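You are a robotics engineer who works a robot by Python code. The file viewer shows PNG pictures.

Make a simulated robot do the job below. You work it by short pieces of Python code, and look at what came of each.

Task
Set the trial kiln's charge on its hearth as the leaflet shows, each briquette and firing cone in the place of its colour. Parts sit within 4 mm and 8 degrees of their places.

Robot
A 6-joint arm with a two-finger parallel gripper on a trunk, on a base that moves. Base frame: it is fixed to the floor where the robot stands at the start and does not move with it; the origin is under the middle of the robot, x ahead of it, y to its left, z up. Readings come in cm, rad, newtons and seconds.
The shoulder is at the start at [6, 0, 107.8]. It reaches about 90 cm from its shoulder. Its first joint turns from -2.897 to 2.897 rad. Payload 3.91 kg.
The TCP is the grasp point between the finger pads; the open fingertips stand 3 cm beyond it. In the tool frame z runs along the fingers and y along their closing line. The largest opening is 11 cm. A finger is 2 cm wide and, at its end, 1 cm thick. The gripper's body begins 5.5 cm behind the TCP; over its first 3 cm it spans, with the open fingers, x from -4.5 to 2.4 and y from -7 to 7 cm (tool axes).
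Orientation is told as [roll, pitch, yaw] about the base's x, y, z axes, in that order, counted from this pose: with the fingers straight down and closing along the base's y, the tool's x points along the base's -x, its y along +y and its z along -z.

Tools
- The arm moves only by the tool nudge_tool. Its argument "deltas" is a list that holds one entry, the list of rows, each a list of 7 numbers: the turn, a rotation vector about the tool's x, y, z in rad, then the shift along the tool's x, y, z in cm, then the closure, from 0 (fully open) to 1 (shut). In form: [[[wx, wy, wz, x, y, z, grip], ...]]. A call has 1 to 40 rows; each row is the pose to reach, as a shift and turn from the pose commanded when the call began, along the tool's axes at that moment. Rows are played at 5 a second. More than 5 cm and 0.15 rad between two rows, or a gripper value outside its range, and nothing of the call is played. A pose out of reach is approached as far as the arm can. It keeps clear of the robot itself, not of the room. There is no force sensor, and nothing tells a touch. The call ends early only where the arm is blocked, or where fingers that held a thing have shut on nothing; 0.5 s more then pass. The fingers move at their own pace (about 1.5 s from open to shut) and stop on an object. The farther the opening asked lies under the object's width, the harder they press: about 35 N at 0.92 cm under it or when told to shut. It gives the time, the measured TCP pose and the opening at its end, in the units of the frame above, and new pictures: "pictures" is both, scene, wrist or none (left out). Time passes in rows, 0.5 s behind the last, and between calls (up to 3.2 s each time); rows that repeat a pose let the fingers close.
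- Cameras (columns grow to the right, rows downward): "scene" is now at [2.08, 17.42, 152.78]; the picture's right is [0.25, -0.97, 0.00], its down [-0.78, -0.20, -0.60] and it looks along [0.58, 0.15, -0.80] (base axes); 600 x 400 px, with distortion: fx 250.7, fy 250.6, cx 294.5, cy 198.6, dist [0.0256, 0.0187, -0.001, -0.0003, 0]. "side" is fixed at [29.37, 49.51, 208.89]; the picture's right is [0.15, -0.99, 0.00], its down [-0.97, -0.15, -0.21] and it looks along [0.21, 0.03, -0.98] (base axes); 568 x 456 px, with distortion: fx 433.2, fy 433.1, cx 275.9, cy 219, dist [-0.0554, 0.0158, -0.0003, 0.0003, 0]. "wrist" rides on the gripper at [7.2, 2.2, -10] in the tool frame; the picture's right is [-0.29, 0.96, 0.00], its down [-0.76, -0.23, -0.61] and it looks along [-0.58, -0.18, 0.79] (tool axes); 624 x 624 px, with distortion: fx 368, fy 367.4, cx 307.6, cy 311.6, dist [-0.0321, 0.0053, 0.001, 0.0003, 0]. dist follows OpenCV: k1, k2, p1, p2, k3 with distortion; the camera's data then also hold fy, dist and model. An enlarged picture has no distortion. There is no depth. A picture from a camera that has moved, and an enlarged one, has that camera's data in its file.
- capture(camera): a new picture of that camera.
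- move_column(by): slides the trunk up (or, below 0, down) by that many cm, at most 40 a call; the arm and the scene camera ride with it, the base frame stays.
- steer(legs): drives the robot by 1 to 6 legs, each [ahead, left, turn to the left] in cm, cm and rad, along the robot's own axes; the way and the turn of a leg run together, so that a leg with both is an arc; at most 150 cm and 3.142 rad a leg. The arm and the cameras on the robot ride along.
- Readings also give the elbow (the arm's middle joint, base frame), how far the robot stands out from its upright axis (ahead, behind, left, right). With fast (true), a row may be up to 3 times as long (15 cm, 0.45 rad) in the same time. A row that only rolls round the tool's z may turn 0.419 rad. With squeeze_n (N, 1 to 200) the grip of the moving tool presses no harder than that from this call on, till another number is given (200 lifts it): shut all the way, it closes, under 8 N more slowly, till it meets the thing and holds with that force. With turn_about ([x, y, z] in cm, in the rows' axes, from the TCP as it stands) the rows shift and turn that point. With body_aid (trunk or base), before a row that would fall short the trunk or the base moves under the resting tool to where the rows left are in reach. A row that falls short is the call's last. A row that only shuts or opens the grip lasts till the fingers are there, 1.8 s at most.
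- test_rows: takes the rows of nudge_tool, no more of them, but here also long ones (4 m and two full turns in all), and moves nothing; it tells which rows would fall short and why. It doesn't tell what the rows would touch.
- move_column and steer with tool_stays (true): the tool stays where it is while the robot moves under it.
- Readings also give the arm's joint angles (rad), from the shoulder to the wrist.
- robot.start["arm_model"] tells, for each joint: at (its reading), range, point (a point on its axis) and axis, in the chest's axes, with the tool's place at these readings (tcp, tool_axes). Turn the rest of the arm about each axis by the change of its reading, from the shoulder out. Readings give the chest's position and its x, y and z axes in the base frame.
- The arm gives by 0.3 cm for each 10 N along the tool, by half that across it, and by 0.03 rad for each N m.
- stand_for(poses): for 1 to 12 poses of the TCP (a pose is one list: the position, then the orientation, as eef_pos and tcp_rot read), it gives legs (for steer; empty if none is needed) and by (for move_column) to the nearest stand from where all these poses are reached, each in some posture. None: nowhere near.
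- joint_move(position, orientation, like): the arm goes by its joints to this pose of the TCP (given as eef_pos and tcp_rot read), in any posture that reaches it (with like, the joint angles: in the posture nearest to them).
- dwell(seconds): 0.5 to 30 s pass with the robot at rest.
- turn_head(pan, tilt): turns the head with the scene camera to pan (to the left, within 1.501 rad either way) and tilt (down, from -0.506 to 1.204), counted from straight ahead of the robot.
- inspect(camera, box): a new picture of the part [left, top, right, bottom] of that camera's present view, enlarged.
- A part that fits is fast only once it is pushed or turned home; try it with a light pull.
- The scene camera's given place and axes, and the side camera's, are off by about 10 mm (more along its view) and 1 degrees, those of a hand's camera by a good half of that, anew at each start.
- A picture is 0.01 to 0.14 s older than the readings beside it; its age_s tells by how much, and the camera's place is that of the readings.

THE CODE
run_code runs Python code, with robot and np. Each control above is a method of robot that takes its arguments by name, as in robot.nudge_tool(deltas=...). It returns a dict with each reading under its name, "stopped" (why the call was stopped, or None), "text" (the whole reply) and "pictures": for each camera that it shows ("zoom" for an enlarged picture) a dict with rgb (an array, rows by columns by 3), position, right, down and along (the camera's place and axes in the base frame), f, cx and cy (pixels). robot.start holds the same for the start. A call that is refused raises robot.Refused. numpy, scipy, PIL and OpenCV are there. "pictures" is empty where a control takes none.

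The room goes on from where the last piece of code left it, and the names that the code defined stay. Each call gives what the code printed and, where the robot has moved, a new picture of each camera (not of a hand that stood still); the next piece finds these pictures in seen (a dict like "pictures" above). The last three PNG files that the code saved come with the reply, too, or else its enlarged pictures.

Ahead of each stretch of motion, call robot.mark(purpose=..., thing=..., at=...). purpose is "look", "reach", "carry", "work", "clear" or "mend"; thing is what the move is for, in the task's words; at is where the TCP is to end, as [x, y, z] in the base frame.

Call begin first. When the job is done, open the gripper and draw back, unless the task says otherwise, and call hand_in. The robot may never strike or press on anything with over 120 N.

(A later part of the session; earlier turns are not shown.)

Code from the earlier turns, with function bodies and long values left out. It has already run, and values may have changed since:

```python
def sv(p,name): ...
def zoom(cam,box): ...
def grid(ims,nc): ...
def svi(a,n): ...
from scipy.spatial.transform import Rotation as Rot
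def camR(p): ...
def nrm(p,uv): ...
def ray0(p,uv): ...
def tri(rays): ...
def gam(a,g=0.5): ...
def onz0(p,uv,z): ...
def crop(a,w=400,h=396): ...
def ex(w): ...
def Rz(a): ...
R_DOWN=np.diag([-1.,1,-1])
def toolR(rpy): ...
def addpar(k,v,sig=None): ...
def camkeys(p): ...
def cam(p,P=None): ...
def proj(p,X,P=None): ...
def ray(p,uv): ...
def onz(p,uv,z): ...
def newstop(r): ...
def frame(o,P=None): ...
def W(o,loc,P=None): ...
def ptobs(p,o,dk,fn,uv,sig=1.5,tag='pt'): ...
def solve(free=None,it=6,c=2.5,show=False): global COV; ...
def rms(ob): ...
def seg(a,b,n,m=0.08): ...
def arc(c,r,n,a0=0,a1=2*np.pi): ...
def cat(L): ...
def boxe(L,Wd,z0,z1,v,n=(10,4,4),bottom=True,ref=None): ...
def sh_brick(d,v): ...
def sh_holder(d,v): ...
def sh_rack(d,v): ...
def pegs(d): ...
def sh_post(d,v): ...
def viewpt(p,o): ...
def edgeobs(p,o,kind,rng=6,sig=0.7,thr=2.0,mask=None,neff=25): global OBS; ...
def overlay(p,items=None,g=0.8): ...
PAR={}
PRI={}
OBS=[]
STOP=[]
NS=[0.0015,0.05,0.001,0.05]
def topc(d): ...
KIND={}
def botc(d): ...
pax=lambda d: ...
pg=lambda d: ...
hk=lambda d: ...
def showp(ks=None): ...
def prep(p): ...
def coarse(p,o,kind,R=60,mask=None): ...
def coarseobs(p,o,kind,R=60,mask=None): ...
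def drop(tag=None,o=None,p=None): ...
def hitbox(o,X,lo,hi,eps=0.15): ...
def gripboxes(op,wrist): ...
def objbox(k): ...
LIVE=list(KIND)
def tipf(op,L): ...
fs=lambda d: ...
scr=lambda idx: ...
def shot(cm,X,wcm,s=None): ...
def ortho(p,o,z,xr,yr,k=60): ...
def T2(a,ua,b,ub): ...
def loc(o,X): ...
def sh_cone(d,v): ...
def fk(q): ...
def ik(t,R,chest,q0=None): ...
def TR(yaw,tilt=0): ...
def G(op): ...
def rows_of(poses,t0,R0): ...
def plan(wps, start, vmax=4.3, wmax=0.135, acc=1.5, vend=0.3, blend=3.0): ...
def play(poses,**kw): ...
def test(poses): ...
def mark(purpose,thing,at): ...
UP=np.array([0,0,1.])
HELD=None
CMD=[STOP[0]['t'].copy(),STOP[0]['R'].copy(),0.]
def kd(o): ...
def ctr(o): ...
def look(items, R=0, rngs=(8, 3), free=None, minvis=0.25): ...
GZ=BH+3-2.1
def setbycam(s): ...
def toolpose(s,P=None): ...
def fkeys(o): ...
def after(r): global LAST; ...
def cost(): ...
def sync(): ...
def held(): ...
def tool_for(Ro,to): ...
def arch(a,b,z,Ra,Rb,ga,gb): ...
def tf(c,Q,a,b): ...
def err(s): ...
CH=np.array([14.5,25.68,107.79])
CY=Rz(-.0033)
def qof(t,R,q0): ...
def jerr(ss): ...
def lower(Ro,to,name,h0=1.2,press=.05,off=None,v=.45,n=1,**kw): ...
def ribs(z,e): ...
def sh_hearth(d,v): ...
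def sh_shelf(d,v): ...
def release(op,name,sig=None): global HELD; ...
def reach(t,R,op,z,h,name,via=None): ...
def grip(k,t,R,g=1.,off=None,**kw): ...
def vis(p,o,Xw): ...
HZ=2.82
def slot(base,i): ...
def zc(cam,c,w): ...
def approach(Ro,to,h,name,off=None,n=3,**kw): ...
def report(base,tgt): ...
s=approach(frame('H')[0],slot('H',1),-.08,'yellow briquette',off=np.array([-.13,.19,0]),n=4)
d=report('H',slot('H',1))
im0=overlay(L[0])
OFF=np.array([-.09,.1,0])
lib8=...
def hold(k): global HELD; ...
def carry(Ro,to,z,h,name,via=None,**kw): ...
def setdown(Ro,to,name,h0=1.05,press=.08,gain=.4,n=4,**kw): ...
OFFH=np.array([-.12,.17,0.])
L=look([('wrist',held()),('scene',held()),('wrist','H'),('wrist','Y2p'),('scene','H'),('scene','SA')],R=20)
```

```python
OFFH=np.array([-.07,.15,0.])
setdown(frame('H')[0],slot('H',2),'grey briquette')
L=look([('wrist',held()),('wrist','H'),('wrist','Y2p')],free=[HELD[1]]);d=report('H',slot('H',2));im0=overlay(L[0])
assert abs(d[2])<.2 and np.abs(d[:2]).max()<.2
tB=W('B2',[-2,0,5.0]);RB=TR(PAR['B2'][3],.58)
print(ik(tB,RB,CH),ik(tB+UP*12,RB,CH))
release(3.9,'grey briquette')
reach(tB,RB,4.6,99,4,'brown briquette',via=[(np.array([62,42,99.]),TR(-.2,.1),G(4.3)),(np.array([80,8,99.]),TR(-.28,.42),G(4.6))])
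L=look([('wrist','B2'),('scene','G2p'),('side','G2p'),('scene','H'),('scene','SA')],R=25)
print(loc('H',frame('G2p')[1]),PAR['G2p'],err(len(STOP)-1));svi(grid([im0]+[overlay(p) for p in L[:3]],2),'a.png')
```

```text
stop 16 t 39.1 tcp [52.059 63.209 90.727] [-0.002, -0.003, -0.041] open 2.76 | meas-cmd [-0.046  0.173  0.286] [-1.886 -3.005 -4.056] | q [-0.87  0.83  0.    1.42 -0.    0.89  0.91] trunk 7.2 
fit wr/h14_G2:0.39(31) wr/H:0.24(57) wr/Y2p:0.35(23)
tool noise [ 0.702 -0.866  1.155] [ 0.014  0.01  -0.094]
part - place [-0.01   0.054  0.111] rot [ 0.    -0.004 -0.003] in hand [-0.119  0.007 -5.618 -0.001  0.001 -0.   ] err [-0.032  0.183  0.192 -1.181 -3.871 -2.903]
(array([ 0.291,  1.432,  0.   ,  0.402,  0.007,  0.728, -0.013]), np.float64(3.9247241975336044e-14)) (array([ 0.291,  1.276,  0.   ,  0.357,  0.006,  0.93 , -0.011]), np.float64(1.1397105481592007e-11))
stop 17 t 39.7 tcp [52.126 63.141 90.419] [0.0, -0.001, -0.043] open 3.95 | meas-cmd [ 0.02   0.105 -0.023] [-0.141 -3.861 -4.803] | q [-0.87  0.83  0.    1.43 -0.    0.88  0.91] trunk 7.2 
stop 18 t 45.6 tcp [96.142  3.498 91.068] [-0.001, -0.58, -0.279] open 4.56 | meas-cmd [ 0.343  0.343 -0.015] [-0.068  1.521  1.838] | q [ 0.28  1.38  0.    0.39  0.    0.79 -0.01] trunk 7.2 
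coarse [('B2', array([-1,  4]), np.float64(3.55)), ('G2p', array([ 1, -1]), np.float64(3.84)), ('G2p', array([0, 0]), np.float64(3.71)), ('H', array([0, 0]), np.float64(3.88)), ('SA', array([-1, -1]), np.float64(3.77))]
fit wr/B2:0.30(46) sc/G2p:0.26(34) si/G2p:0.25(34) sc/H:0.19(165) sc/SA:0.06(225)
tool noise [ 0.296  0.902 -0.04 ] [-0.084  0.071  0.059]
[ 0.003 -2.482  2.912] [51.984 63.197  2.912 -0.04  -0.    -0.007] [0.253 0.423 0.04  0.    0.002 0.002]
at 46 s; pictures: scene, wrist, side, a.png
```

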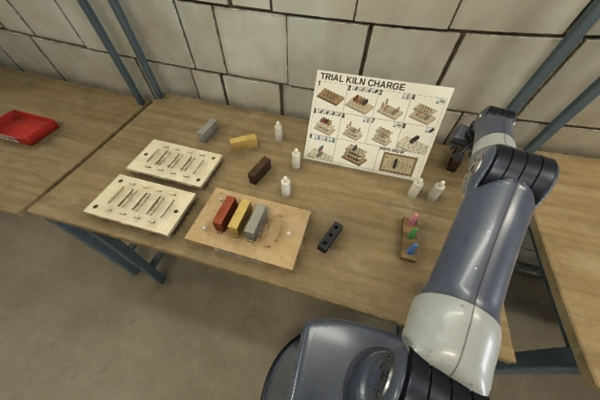

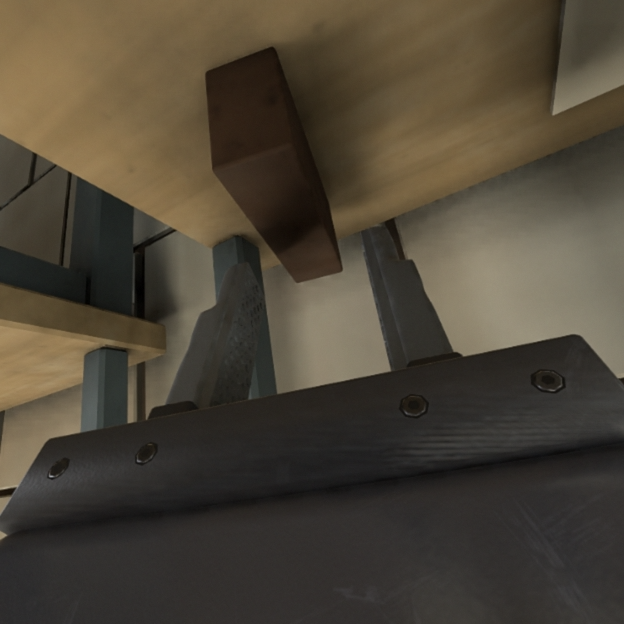

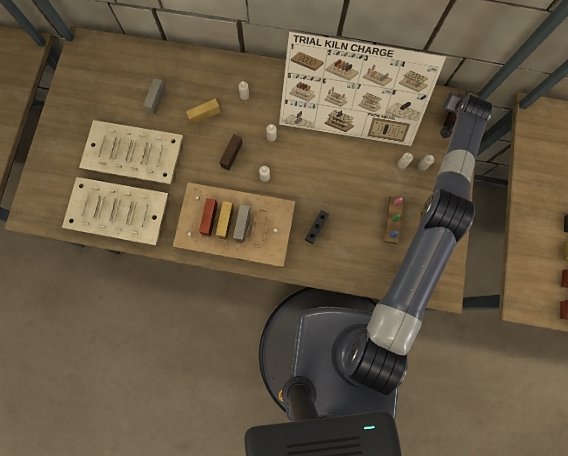

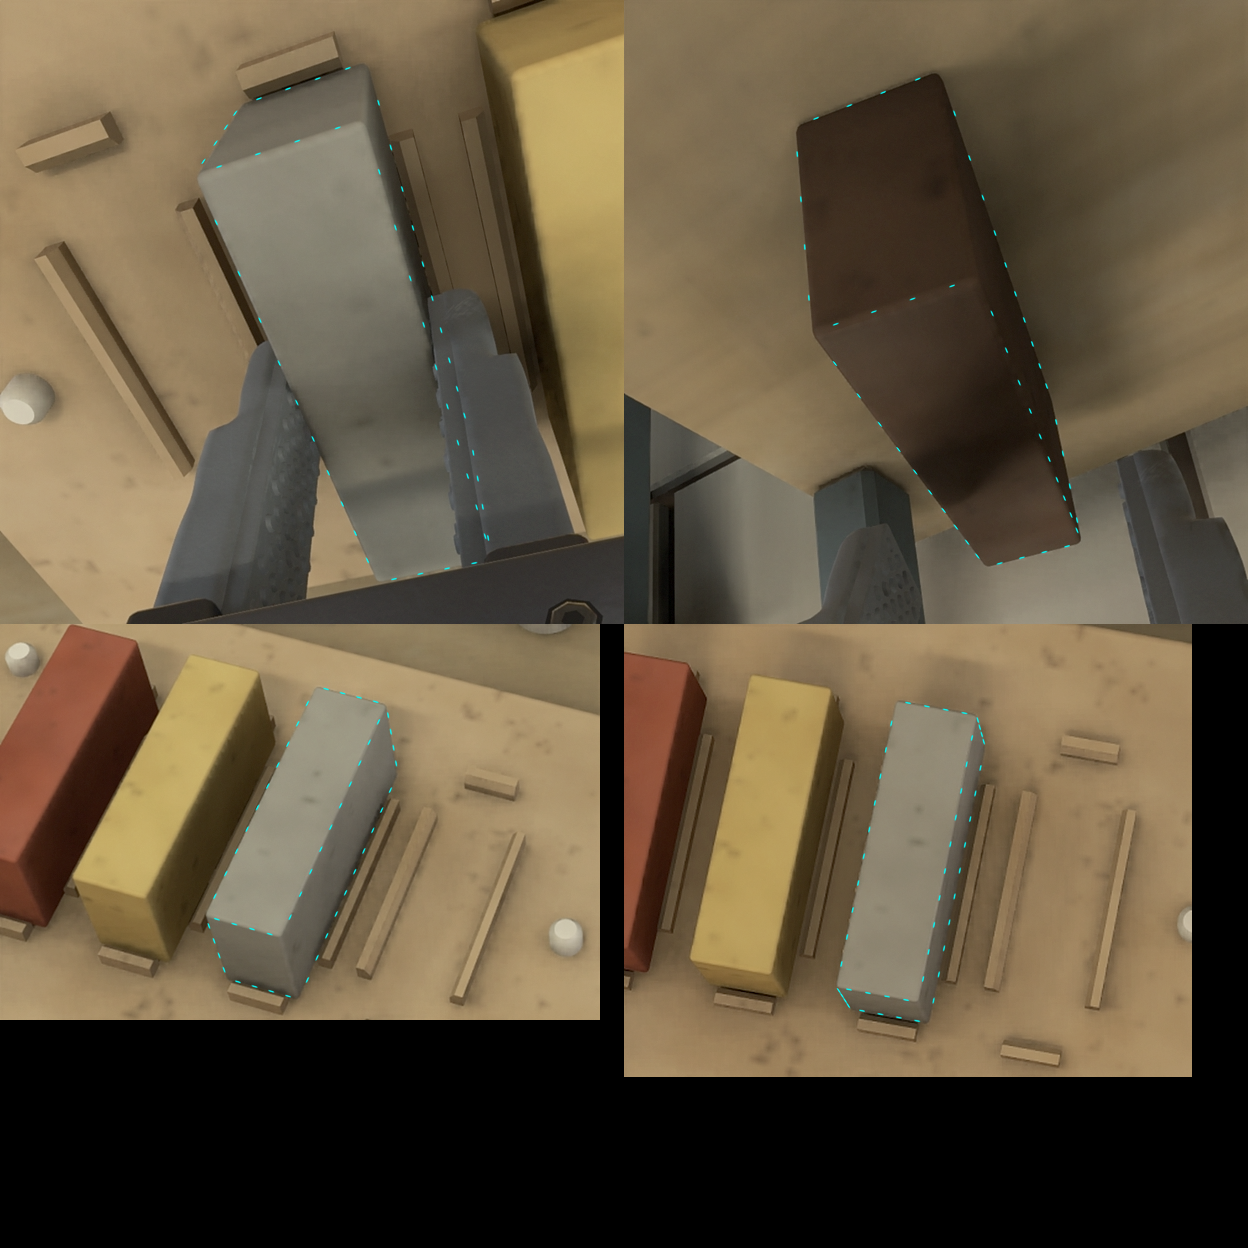

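```python
def jpath(ps,q0=None):
    q=np.array(LAST['joint angles']) if q0 is None else q0;Q=[q];E=[]
    for t,R,g in ps: q,e=ik(CY.T@(t-CH),CY.T@R,np.zeros(3),q);Q.append(q);E.append(e)
    Q=np.array(Q);print('rows',len(ps),'max step',np.abs(np.diff(Q,axis=0)).max(0),'min',Q.min(0),'max',Q.max(0),'err',round(max(E),3));return Q
tB=W('B2',[-1.8,0,5.1]);RB=TR(PAR['B2'][3],.58)
via=[(np.array([79,8,99.]),TR(-.28,.5),1.),(np.array([59,40,99.]),TR(-.1,.5),1.)]
tp=W('H',[-1.8,-7.5,HZ+5.1+1.7]);w=arch(tB,tp,99,RB,TR(-.038,.58),1,1);w[1:1]=via
Q=jpath(plan(w,[tB,RB,1.],blend=4));assert np.abs(np.diff(Q[1:],axis=0)).max()<.25
grip('B2',tB,RB,off=np.array([.2,.25,.0]))
assert 2.3<LAST['opening']<3
carry(frame('H')[0],slot('H',3),99,1.7,'brown briquette',via=via)
L=look([('wrist',held()),('scene',held()),('side',held()),('wrist','H'),('wrist','G2p'),('wrist','P3'),('scene','H'),('scene','SA')],R=20)
report('H',slot('H',3));svi(grid([overlay(p) for p in L[:4]],2),'a.png')
```

```text
rows 24 max step [0.13  0.146 0.    0.27  0.106 0.105 0.173] min [-1.068  0.384  0.     0.373 -1.041  0.377 -0.021] max [0.29  1.42  0.    1.968 0.011 0.862 1.98 ] err 0.0
Traceback (most recent call last):
  File "code30", line 9, in <module>
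    Q=jpath(plan(w,[tB,RB,1.],blend=4));assert np.abs(np.diff(Q[1:],axis=0)).max()<.25
                                               ^^^^^^^^^^^^^^^^^^^^^^^^^^^^^^^^^^^^^^^
AssertionError
at 46 s; pictures: none, as the robot has not moved
```

```python
via[0]=via[0]+(3.,)
grip('B2',tB,RB,off=np.array([.2,.25,.0]))
assert 2.3<LAST['opening']<3
carry(frame('H')[0],slot('H',3),99,1.7,'brown briquette',via=via)
L=look([('wrist',held()),('scene',held()),('side',held()),('wrist','H'),('wrist','G2p'),('wrist','P3'),('scene','H'),('scene','SA')],R=20)
report('H',slot('H',3));svi(grid([overlay(p) for p in L[:4]],2),'a.png')
```

```text
stop 19 t 47.4 tcp [95.904  3.158 87.353] [0.001, -0.579, -0.28] open 2.74 | meas-cmd [0.172 0.233 0.151] [1.33  2.784 0.319] | q [ 0.29  1.43  0.    0.39  0.01  0.74 -0.02] trunk 7.2 
in hand [-1.337  0.021 -5.395 -0.    -0.001  0.577]
stop 20 t 53.8 tcp [50.225 58.169 92.001] [-0.005, -0.576, -0.037] open 2.74 | meas-cmd [0.186 0.068 0.128] [-4.612  3.104 -1.809] | q [-1.06  0.68  0.    1.84 -1.02  0.6   1.95] trunk 7.2 
coarse [(('h19_B2', 20), array([3, 0]), np.float64(3.09)), (('h19_B2', 20), array([ 0, -2]), np.float64(3.43)), ('H', array([0, 5]), np.float64(3.21)), ('G2p', array([ 0, 14]), np.float64(3.43)), ('SA', array([2, 0]), np.float64(3.78))]
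fit wr/h19_B2:0.33(29) si/h19_B2:0.43(20) wr/H:0.14(44) wr/G2p:0.48(28) sc/SA:0.08(226)
tool noise [0.371 0.221 0.221] [-0.039  0.025 -0.153]
part - place [ 0.331 -0.076  1.624] rot [-0.01   0.005 -0.003] in hand [-1.234 -0.005 -5.461 -0.    -0.006  0.579] err [ 0.143  0.094 -0.031 -4.225  3.114 -1.512]
at 54 s; pictures: scene, wrist, side, a.png
```

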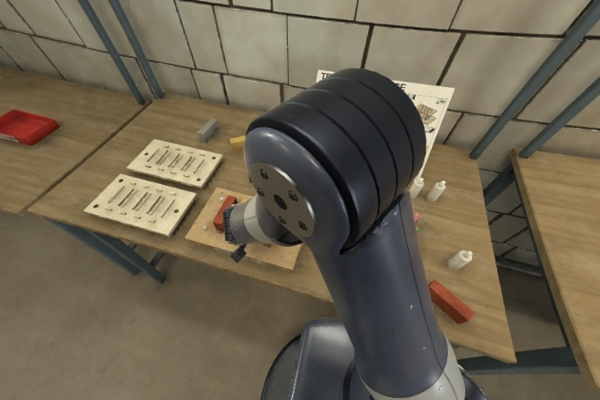

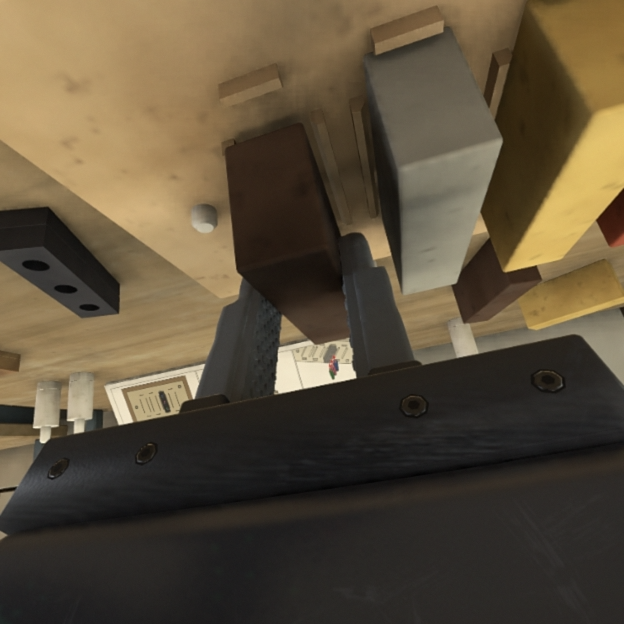

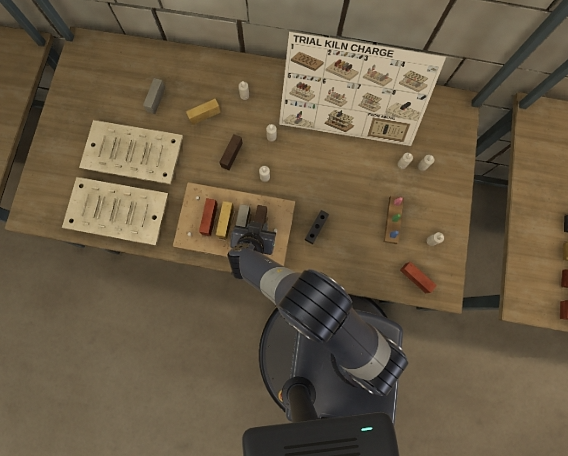

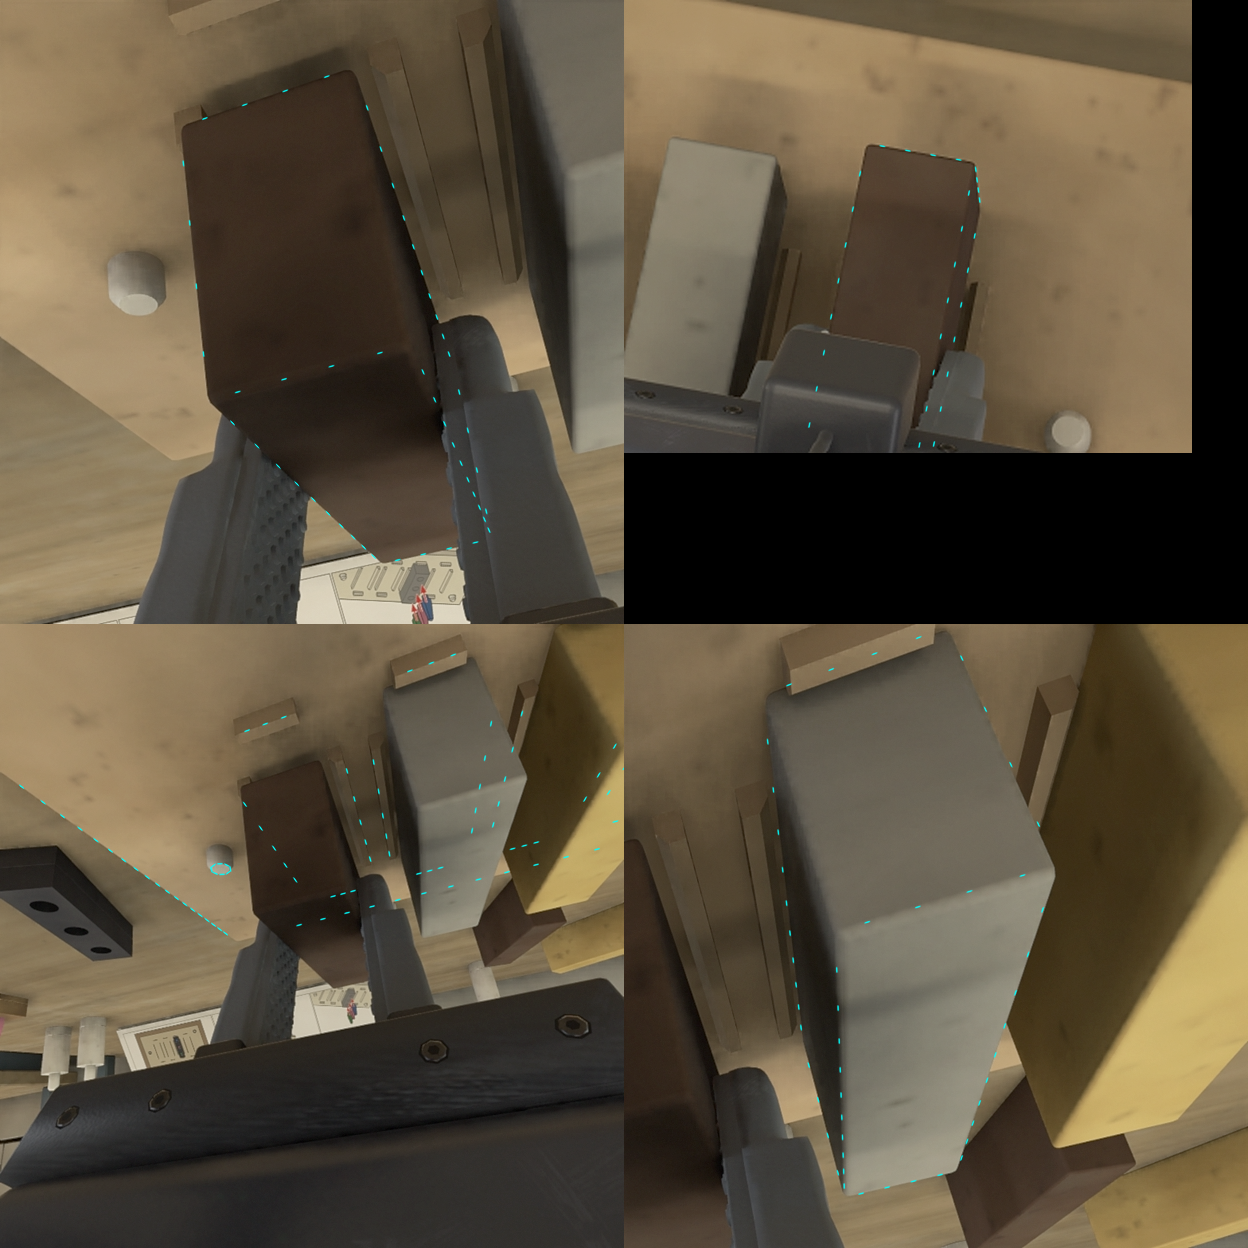

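```python
OFFH=np.array([-.03,.15,0.])
setdown(frame('H')[0],slot('H',3),'brown briquette')
L=look([('wrist',held()),('side',held()),('wrist','H'),('wrist','G2p'),('wrist','K')],free=[HELD[1]]);d=report('H',slot('H',3));im0=overlay(L[0])
assert abs(d[2])<.2 and np.abs(d[:2]).max()<.2
release(3.9,'brown briquette')
PZ=6.35
reach(W('P4',[0,0,PZ]),TR(0.25),4.8,101,6,'post')
L=look([('wrist','P4'),('scene','B2p'),('side','B2p'),('wrist','P5'),('scene','H'),('scene','SA')],R=25)
print(loc('H',frame('B2p')[1]),PAR['B2p'],err(len(STOP)-1));svi(grid([im0]+[overlay(p) for p in L[:3]],2),'a.png')
```

```text
stop 21 t 55.4 tcp [49.779 58.219 90.401] [0.001, -0.579, -0.039] open 2.74 | meas-cmd [-0.006  0.119  0.273] [-5.073 -0.555 -2.84 ] | q [-1.07  0.72  0.    1.84 -1.09  0.58  2.04] trunk 7.2 
fit wr/h19_B2:0.36(28) si/h19_B2:0.45(20) wr/H:1.15(45) wr/G2p:0.66(26) wr/K:0.24(72)
tool noise [-6.664  1.219 -1.378] [ 0.009  0.081 -0.057]
part - place [-0.042  0.009  0.14 ] rot [-0.011  0.002 -0.004] in hand [-1.233  0.002 -5.455 -0.    -0.005  0.581] err [  0.003   0.2     0.215 -11.739   0.658  -4.213]
stop 22 t 56.0 tcp [49.89  58.272 90.078] [-0.001, -0.579, -0.039] open 3.89 | meas-cmd [ 0.105  0.172 -0.05 ] [-7.208 -0.72  -2.686] | q [-1.07  0.72  0.    1.84 -1.1   0.58  2.05] trunk 7.2 
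stop 23 t 60.7 tcp [78.721 17.415 94.517] [-0.001, -0.003, 0.249] open 4.77 | meas-cmd [0.072 0.126 0.024] [-1.093 -2.239 -2.224] | q [ 0.14  0.98  0.    0.97  0.    1.18 -0.39] trunk 7.2 
coarse [('P4', array([-9,  3]), np.float64(3.69)), ('B2p', array([-1, -3]), np.float64(3.84)), ('B2p', array([-1, -1]), np.float64(3.93)), ('P5', array([-7,  4]), np.float64(3.7)), ('H', array([0, 0]), np.float64(3.86)), ('SA', array([ 0, -1]), np.float64(3.78))]
fit wr/P4:0.20(62) sc/B2p:0.21(33) si/B2p:0.26(34) wr/P5:0.11(60) sc/H:0.17(157) sc/SA:0.08(226)
tool noise [ 0.851 -0.725 -0.827] [-0.033  0.085  0.024]
[ 0.021 -7.483  2.935] [51.783 58.179  2.935 -0.038 -0.006 -0.005] [ 0.03   0.208  0.038 -0.    -0.003 -0.003]
at 61 s; pictures: scene, wrist, side, a.png
```

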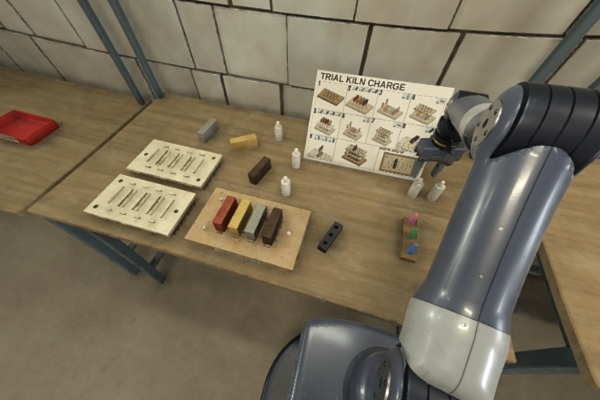

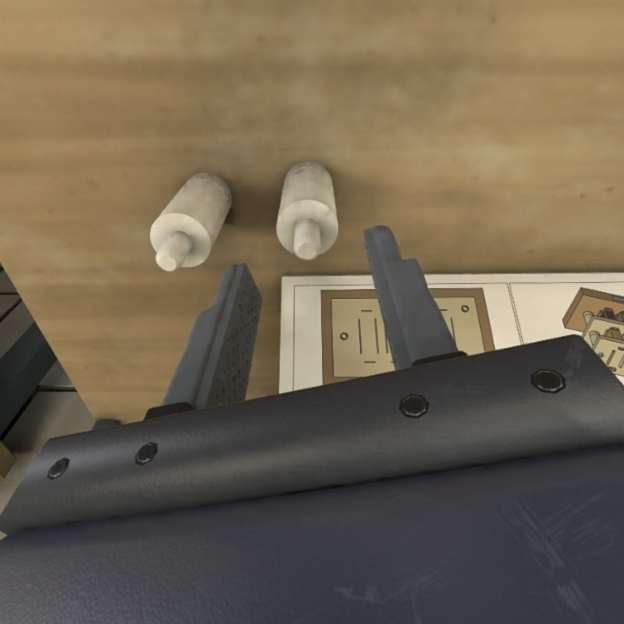

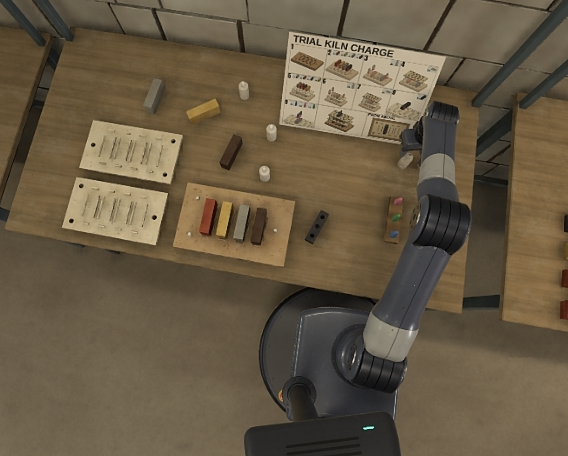

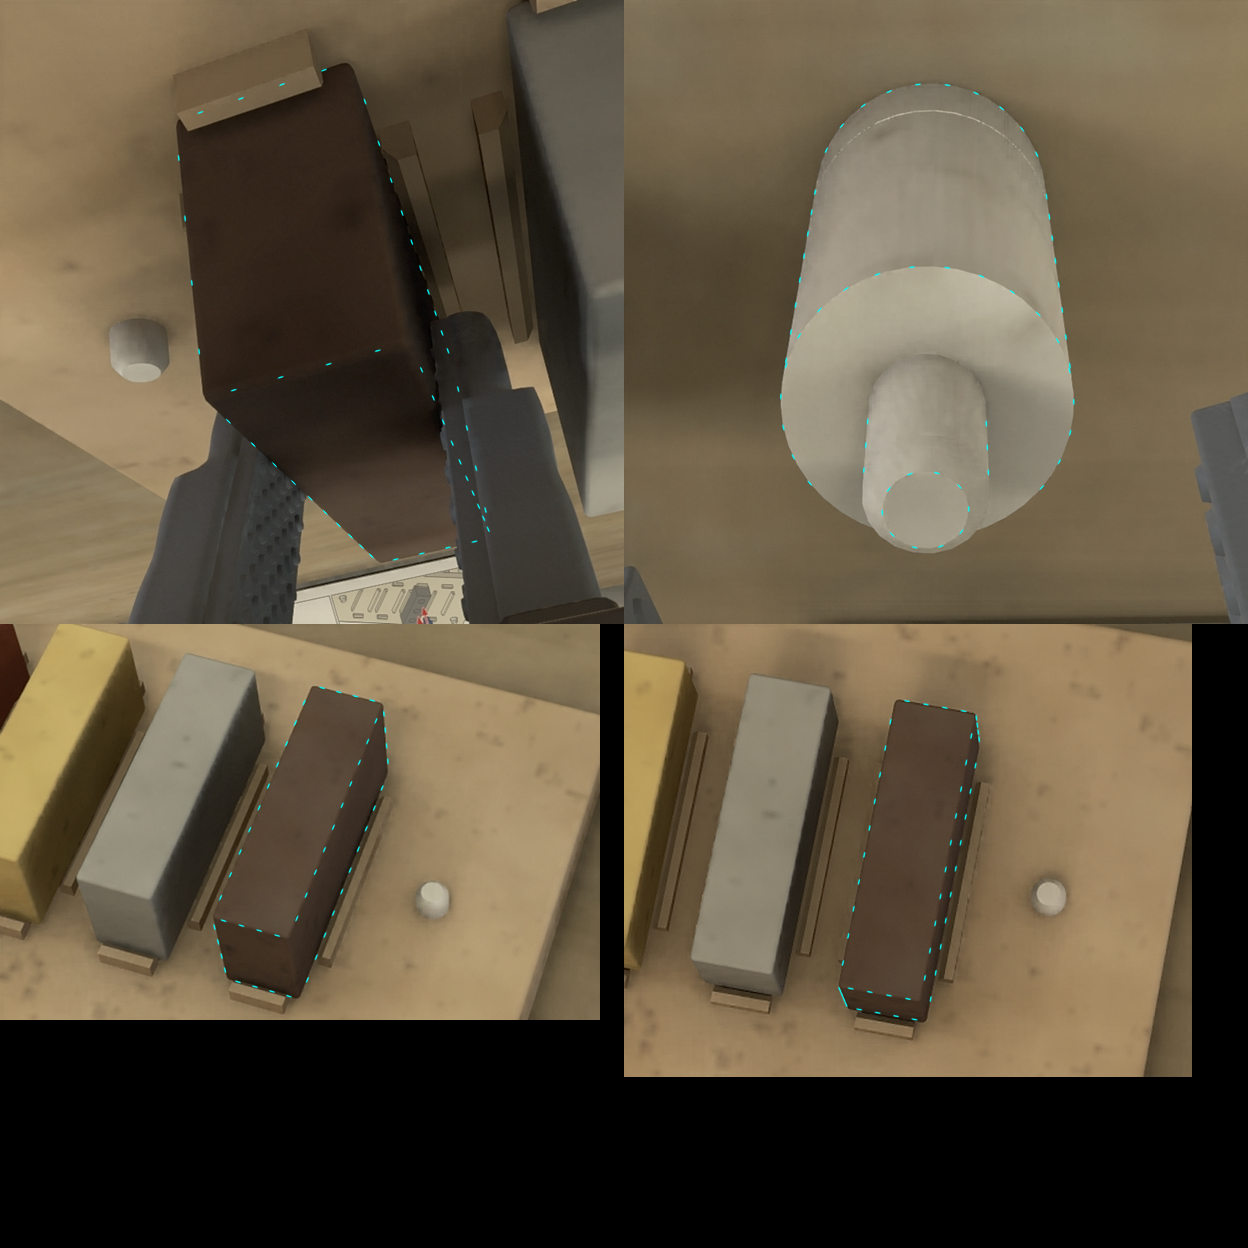

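```python
OBS[:]=[ob for ob in OBS if not(ob['tag']=='edge' and ob['p']['stop']==21)]
def peg(base,i):
    if base=='H': x,y=pegs(PAR['d_hearth'])[i];return W('H',[x,y,2.8])
    return W(base,[0,0,PAR['d_post'][1]+1.2])
grip('P4',W('P4',[0,0,PZ]),TR(.25),off=np.array([.04,.18,.08]))
assert 2.5<LAST['opening']<3.2
carry(Rz(1.0),peg('H',0),100.5,2.1,'post')
L=look([('wrist',held()),('scene',held()),('side',held()),('wrist','H'),('wrist','R2p'),('wrist','Y2p'),('wrist','SB'),('scene','H'),('scene','SA')],R=20)
report('H',peg('H',0));svi(grid([overlay(p) for p in L[:4]],2),'a.png')
```

```text
stop 24 t 62.7 tcp [78.52  17.418 88.565] [-0.001, -0.001, 0.249] open 2.89 | meas-cmd [-0.015  0.221  0.206] [-0.642 -1.925 -0.486] | q [ 0.14  1.07  0.    1.    0.    1.07 -0.39] trunk 7.2 
in hand [ 0.032 -0.046 -6.476 -0.25   0.001  0.002]
stop 25 t 67.8 tcp [58.171 78.03  93.37 ] [0.001, 0.002, 0.999] open 2.9 | meas-cmd [ 0.158  0.536 -0.095] [-2.636  1.734  1.182] | q [-0.95  1.16  0.    0.64  0.    1.33 -0.06] trunk 7.2 
coarse [(('h24_P4', 25), array([-2, -3]), np.float64(3.38)), (('h24_P4', 25), array([2, 4]), np.float64(2.68)), ('H', array([-1,  4]), np.float64(3.53)), ('R2p', array([ 2, 12]), np.float64(3.94)), ('H', array([1, 0]), np.float64(3.87)), ('SA', array([ 0, -1]), np.float64(3.77))]
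fit wr/h24_P4:0.19(48) sc/h24_P4:0.06(14) wr/H:0.44(40) wr/R2p:0.32(17) sc/H:0.27(70) sc/SA:0.06(226)
tool noise [ 2.656  0.678 -0.937] [-0.101 -0.083  0.031]
part - place [-0.     0.205  2.03 ] rot [0.    0.002 1.038] in hand [-0.031 -0.019 -6.453  0.    -0.002  0.002] err [ 0.05   0.457 -0.061  0.009  2.513  0.118]
at 68 s; pictures: scene, wrist, side, a.png
```

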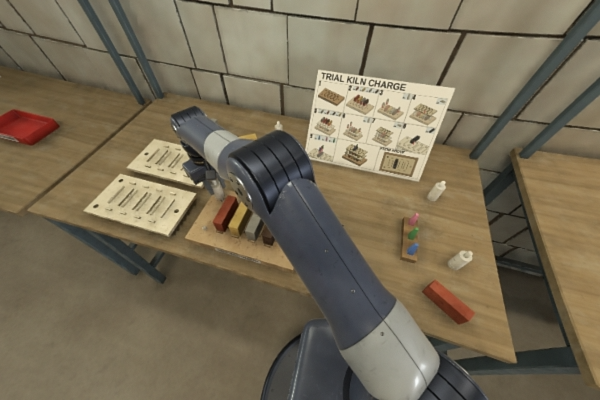

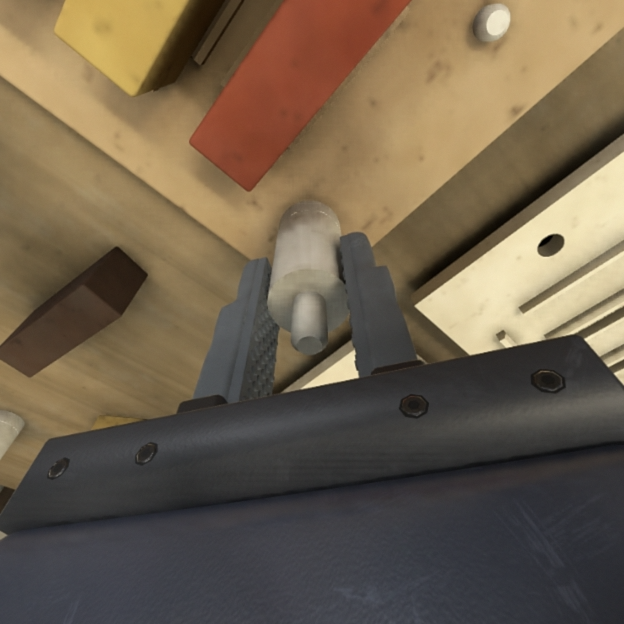

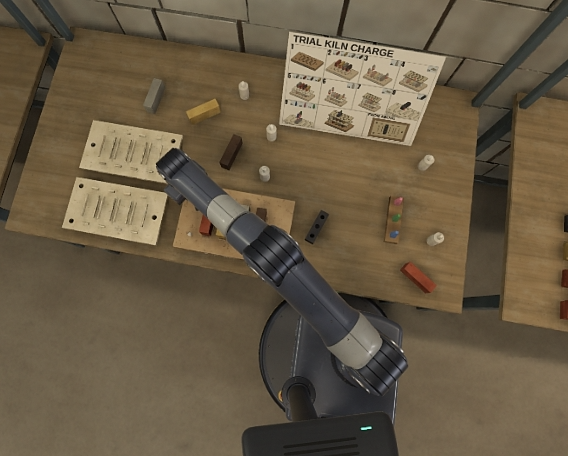

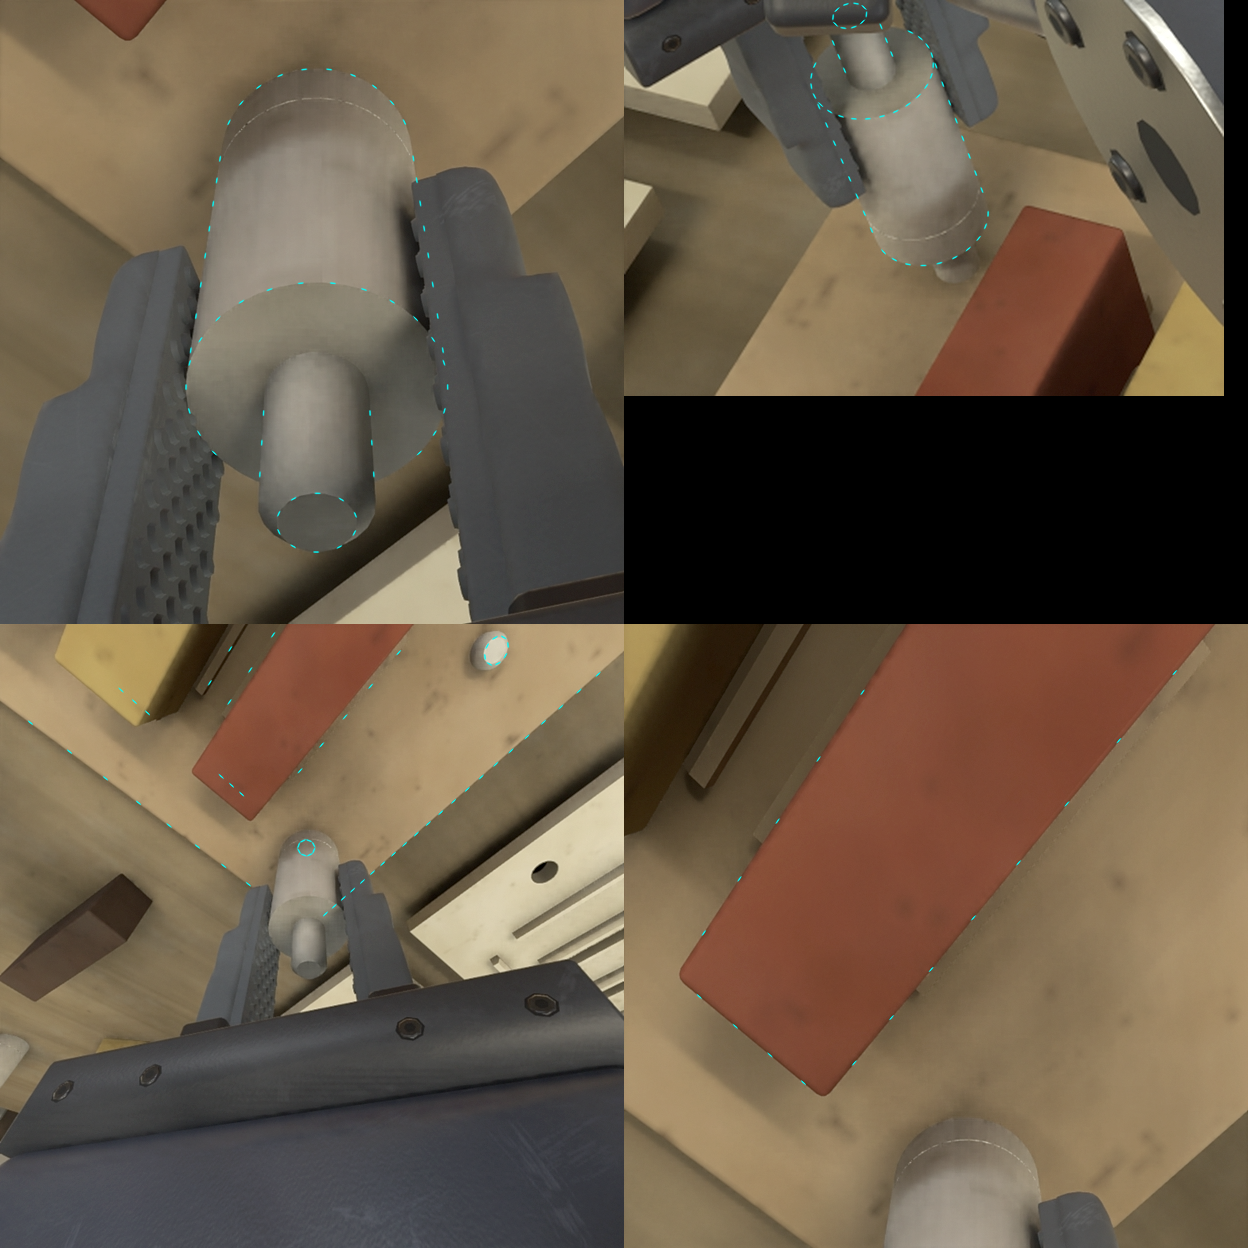

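```python
OFFH=np.array([0.0,.22,0.])
setdown(Rz(1.0),peg('H',0),'post',h0=1.3,press=.1,n=5)
L=look([('wrist',held()),('scene',held()),('wrist','H'),('wrist','R2p'),('wrist','B1'),('wrist','SA'),('scene','H'),('scene','SA')],R=15,free=[HELD[1]],minvis=.1)
d=report('H',peg('H',0));svi(grid([overlay(p) for p in L[:2]],2),'a.png')
```

```text
stop 26 t 69.6 tcp [58.119 77.648 91.482] [-0.001, -0.001, 1.0] open 2.9 | meas-cmd [0.091 0.228 0.208] [-2.153  0.673  1.568] | q [-0.95  1.18  0.    0.67  0.    1.29 -0.06] trunk 7.2 
coarse [(('h24_P4', 26), array([0, 0]), np.float64(2.99)), ('H', array([-4, -3]), np.float64(3.82)), ('R2p', array([-12,   0]), np.float64(3.77)), ('B1', array([-2, -1]), np.float64(3.75)), ('SA', array([-6, -5]), np.float64(4.0)), ('H', array([-1, -1]), np.float64(3.92)), ('SA', array([ 0, -1]), np.float64(3.76))]
fit wr/h24_P4:0.24(47) wr/H:0.41(39) wr/R2p:0.62(17) wr/B1:0.45(37) wr/SA:0.27(43) sc/H:0.26(65) sc/SA:0.07(225)
tool noise [-0.963 -1.074 -2.843] [-0.09   0.121  0.039]
part - place [-0.016  0.015  0.143] rot [-0.002  0.003  1.037] in hand [-0.03  -0.019 -6.457  0.    -0.002  0.003] err [ 0.002  0.349  0.247 -3.117 -0.397 -1.276]
at 70 s; pictures: scene, wrist, side, a.png
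```

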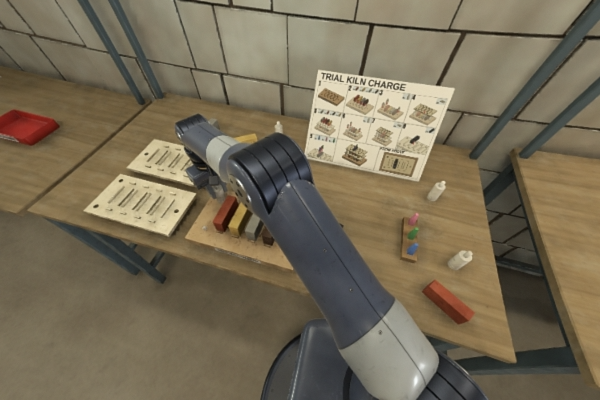

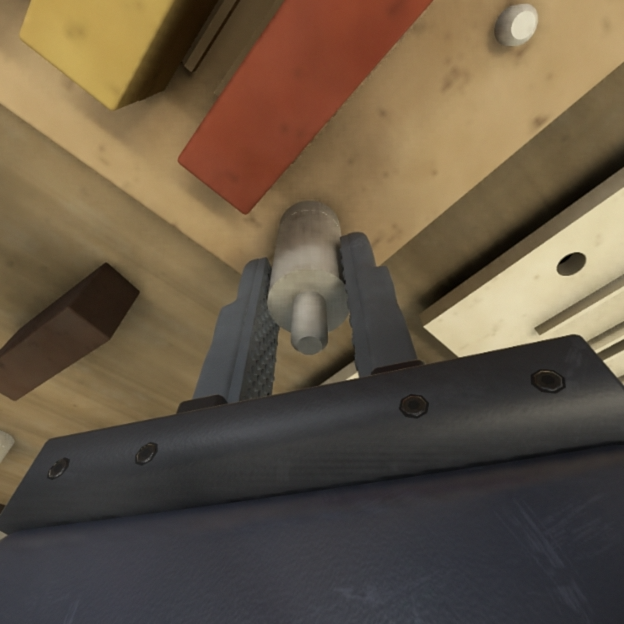

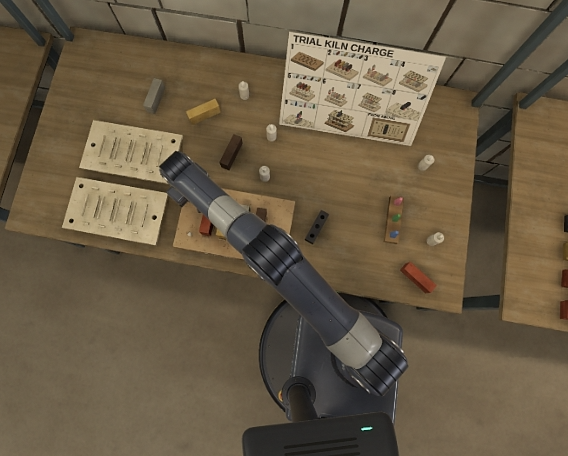

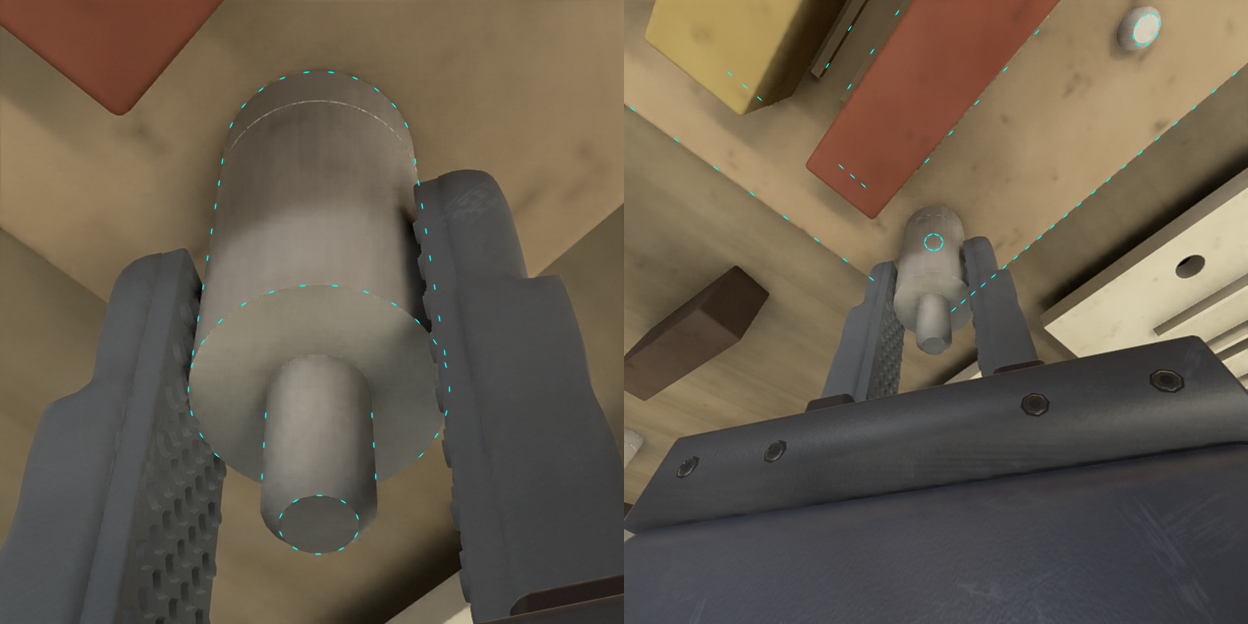

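```python
release(4.2,'post')
OFF=np.array([.03,.18,.0])
reach(W('P5',[0,0,PZ]),TR(-.1),4.8,101,6,'post')
L=look([('wrist','P5'),('scene','P4p'),('side','P4p'),('scene','H'),('scene','SA')],R=25)
print(loc('H',frame('P4p')[1]),PAR['P4p'],PAR['d_hearth'],err(len(STOP)-1));svi(grid([overlay(p) for p in L[:3]],2),'a.png')
```

```text
stop 27 t 70.7 tcp [58.009 77.656 91.231] [0.001, 0.001, 1.0] open 4.19 | meas-cmd [-0.019  0.236 -0.043] [-3.079  1.921  1.049] | q [-0.95  1.18  0.    0.68  0.    1.28 -0.06] trunk 7.2 
stop 28 t 75.6 tcp [79.059 10.908 94.548] [-0.001, -0.002, -0.098] open 4.79 | meas-cmd [0.208 0.068 0.077] [ 0.605 -0.769  3.69 ] | q [ 0.25  1.03  0.    0.88  0.    1.23 -0.15] trunk 7.2 
coarse [('P5', array([ 7, -2]), np.float64(3.51)), ('P4p', array([-1, -2]), np.float64(3.28)), ('P4p', array([1, 1]), np.float64(3.33)), ('H', array([0, 0]), np.float64(3.86)), ('SA', array([ 0, -1]), np.float64(3.78))]
fit wr/P5:0.17(59) sc/P4p:0.12(57) si/P4p:0.15(59) sc/H:0.20(147) sc/SA:0.07(226)
tool noise [-0.504 -0.084  0.004] [-0.028 -0.055  0.043]
[ 5.468 12.245  2.961] [58.026 77.706  2.961  0.999 -0.001  0.002] [19.89  32.957  2.701  5.507 12.248 12.206  1.114  0.429  0.846  2.006  3.504  5.673  4.997] [ 0.188  0.017  0.122 -0.    -0.001  0.004]
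at 76 s; pictures: scene, wrist, side, a.png
```

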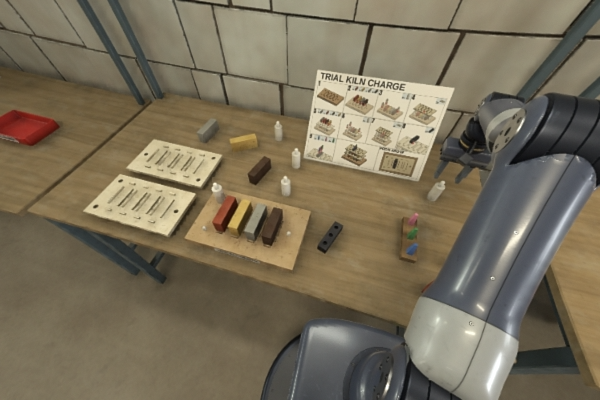

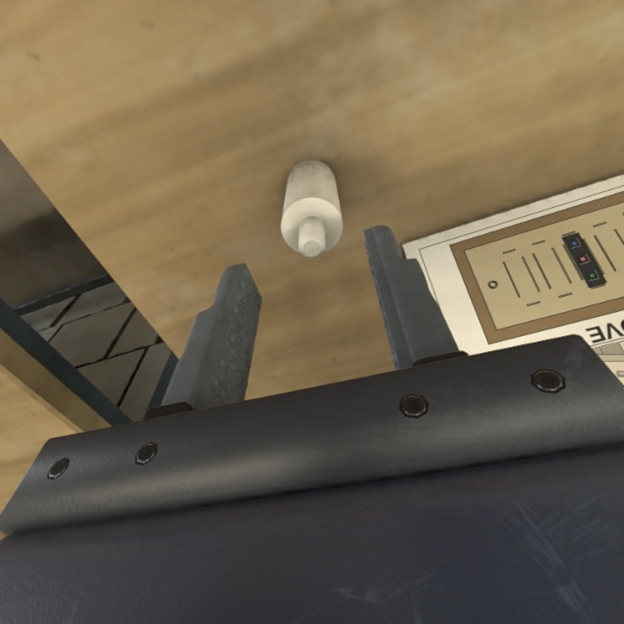

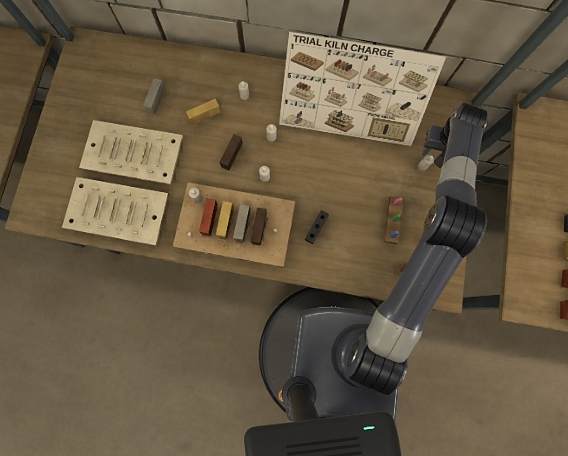

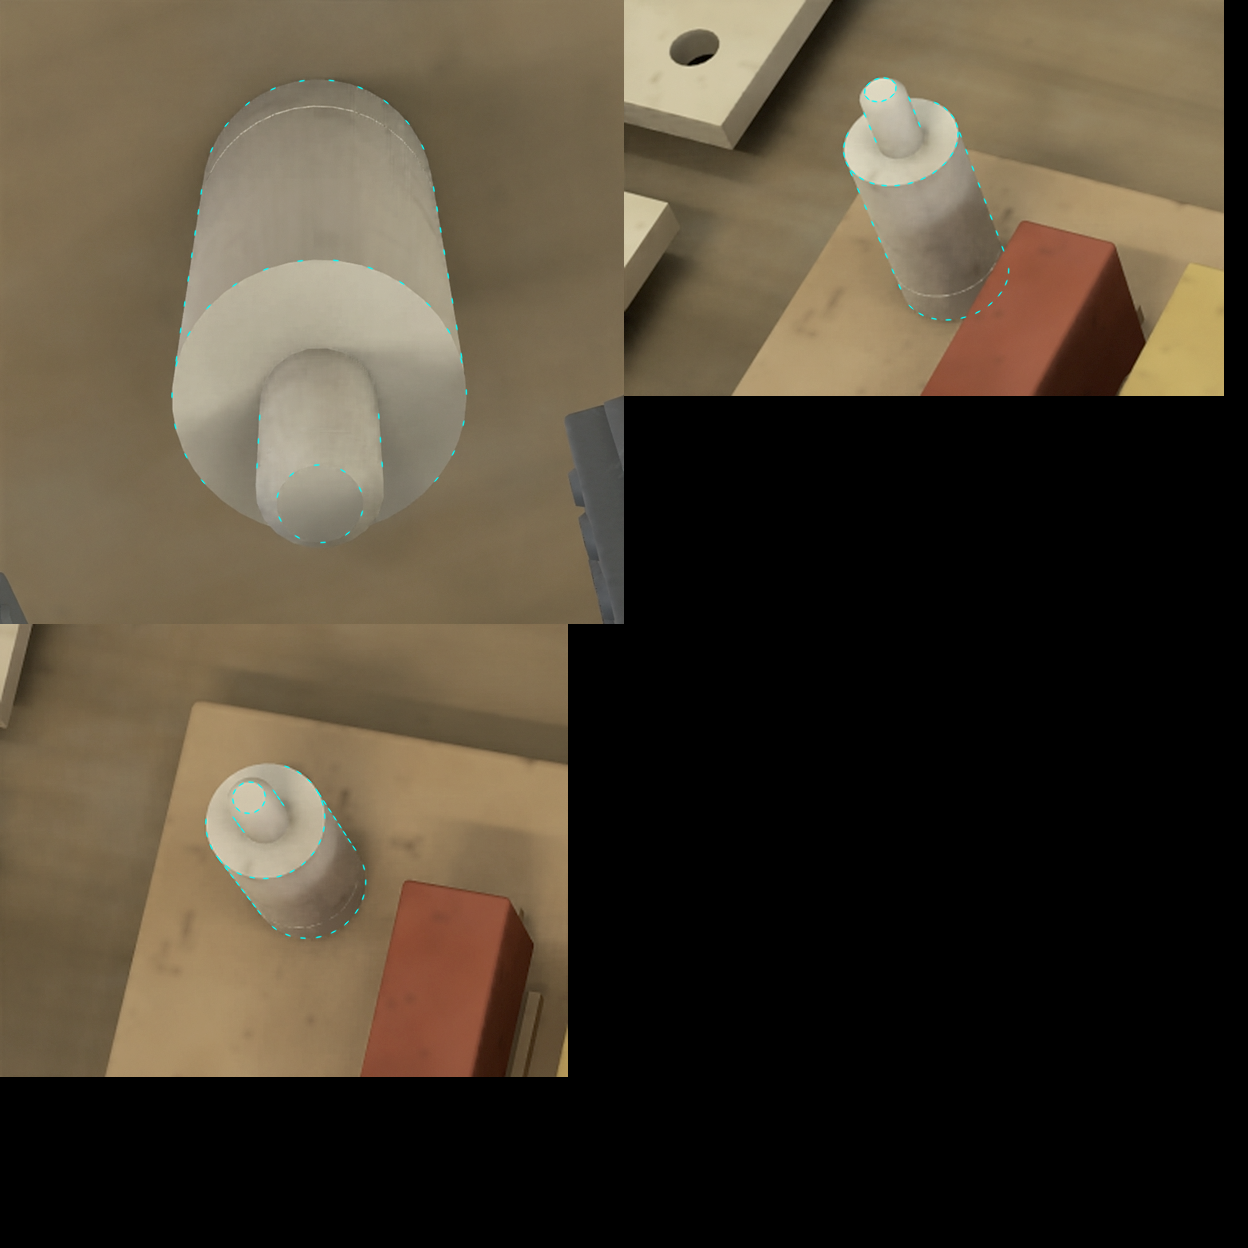

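```python
def peg(base,i):
    x,y=pegs(PAR['d_hearth'])[i];return W('H',[x,y,2.9])
grip('P5',W('P5',[0,0,PZ]),TR(-.1),off=np.array([.08,.13,.12]))
assert 2.5<LAST['opening']<3.2
OFFH=np.array([-.04,.27,0.])
carry(Rz(1.0),peg('H',1),101,2.0,'post')
L=look([('wrist',held()),('scene',held()),('side',held()),('wrist','H'),('wrist','R2p'),('wrist','P4p'),('wrist','SA'),('scene','H'),('scene','SA')],R=20,minvis=.15)
report('H',peg('H',1));svi(grid([overlay(p) for p in L[:2]],2),'a.png')
```

```text
stop 29 t 78.2 tcp [78.842 10.896 88.544] [-0.003, -0.002, -0.097] open 2.88 | meas-cmd [ 0.028 -0.     0.208] [-1.831 -0.483  3.069] | q [ 0.24  1.11  0.    0.92 -0.    1.11 -0.15] trunk 7.2 
in hand [ 0.035  0.146 -6.437  0.097  0.002  0.001]
stop 30 t 84.1 tcp [47.026 78.068 93.335] [-0.001, 0.001, 0.998] open 2.88 | meas-cmd [-0.052  0.238 -0.109] [-1.518 -0.374  1.269] | q [-1.1   1.    0.    0.98 -0.    1.16  0.1 ] trunk 7.2 
coarse [(('h29_P5', 30), array([-1, -2]), np.float64(3.22)), (('h29_P5', 30), array([2, 0]), np.float64(3.93)), ('H', array([ 2, -2]), np.float64(3.53)), ('R2p', array([ 6, -3]), np.float64(3.93)), ('P4p', array([13, -5]), np.float64(3.85)), ('SA', array([-1,  0]), np.float64(3.8))]
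fit wr/h29_P5:0.16(45) sc/h29_P5:0.13(10) wr/H:0.32(33) wr/R2p:0.43(34) wr/P4p:0.18(23) sc/SA:0.10(155)
tool noise [-0.589 -0.714 -1.908] [ 0.051 -0.039  0.056]
part - place [ 0.03  -0.11   1.945] rot [0.002 0.002 1.038] in hand [-0.001  0.015 -6.443  0.     0.004  0.001] err [ 0.001  0.194 -0.051 -2.108 -1.129 -0.725]
at 84 s; pictures: scene, wrist, side, a.png
```

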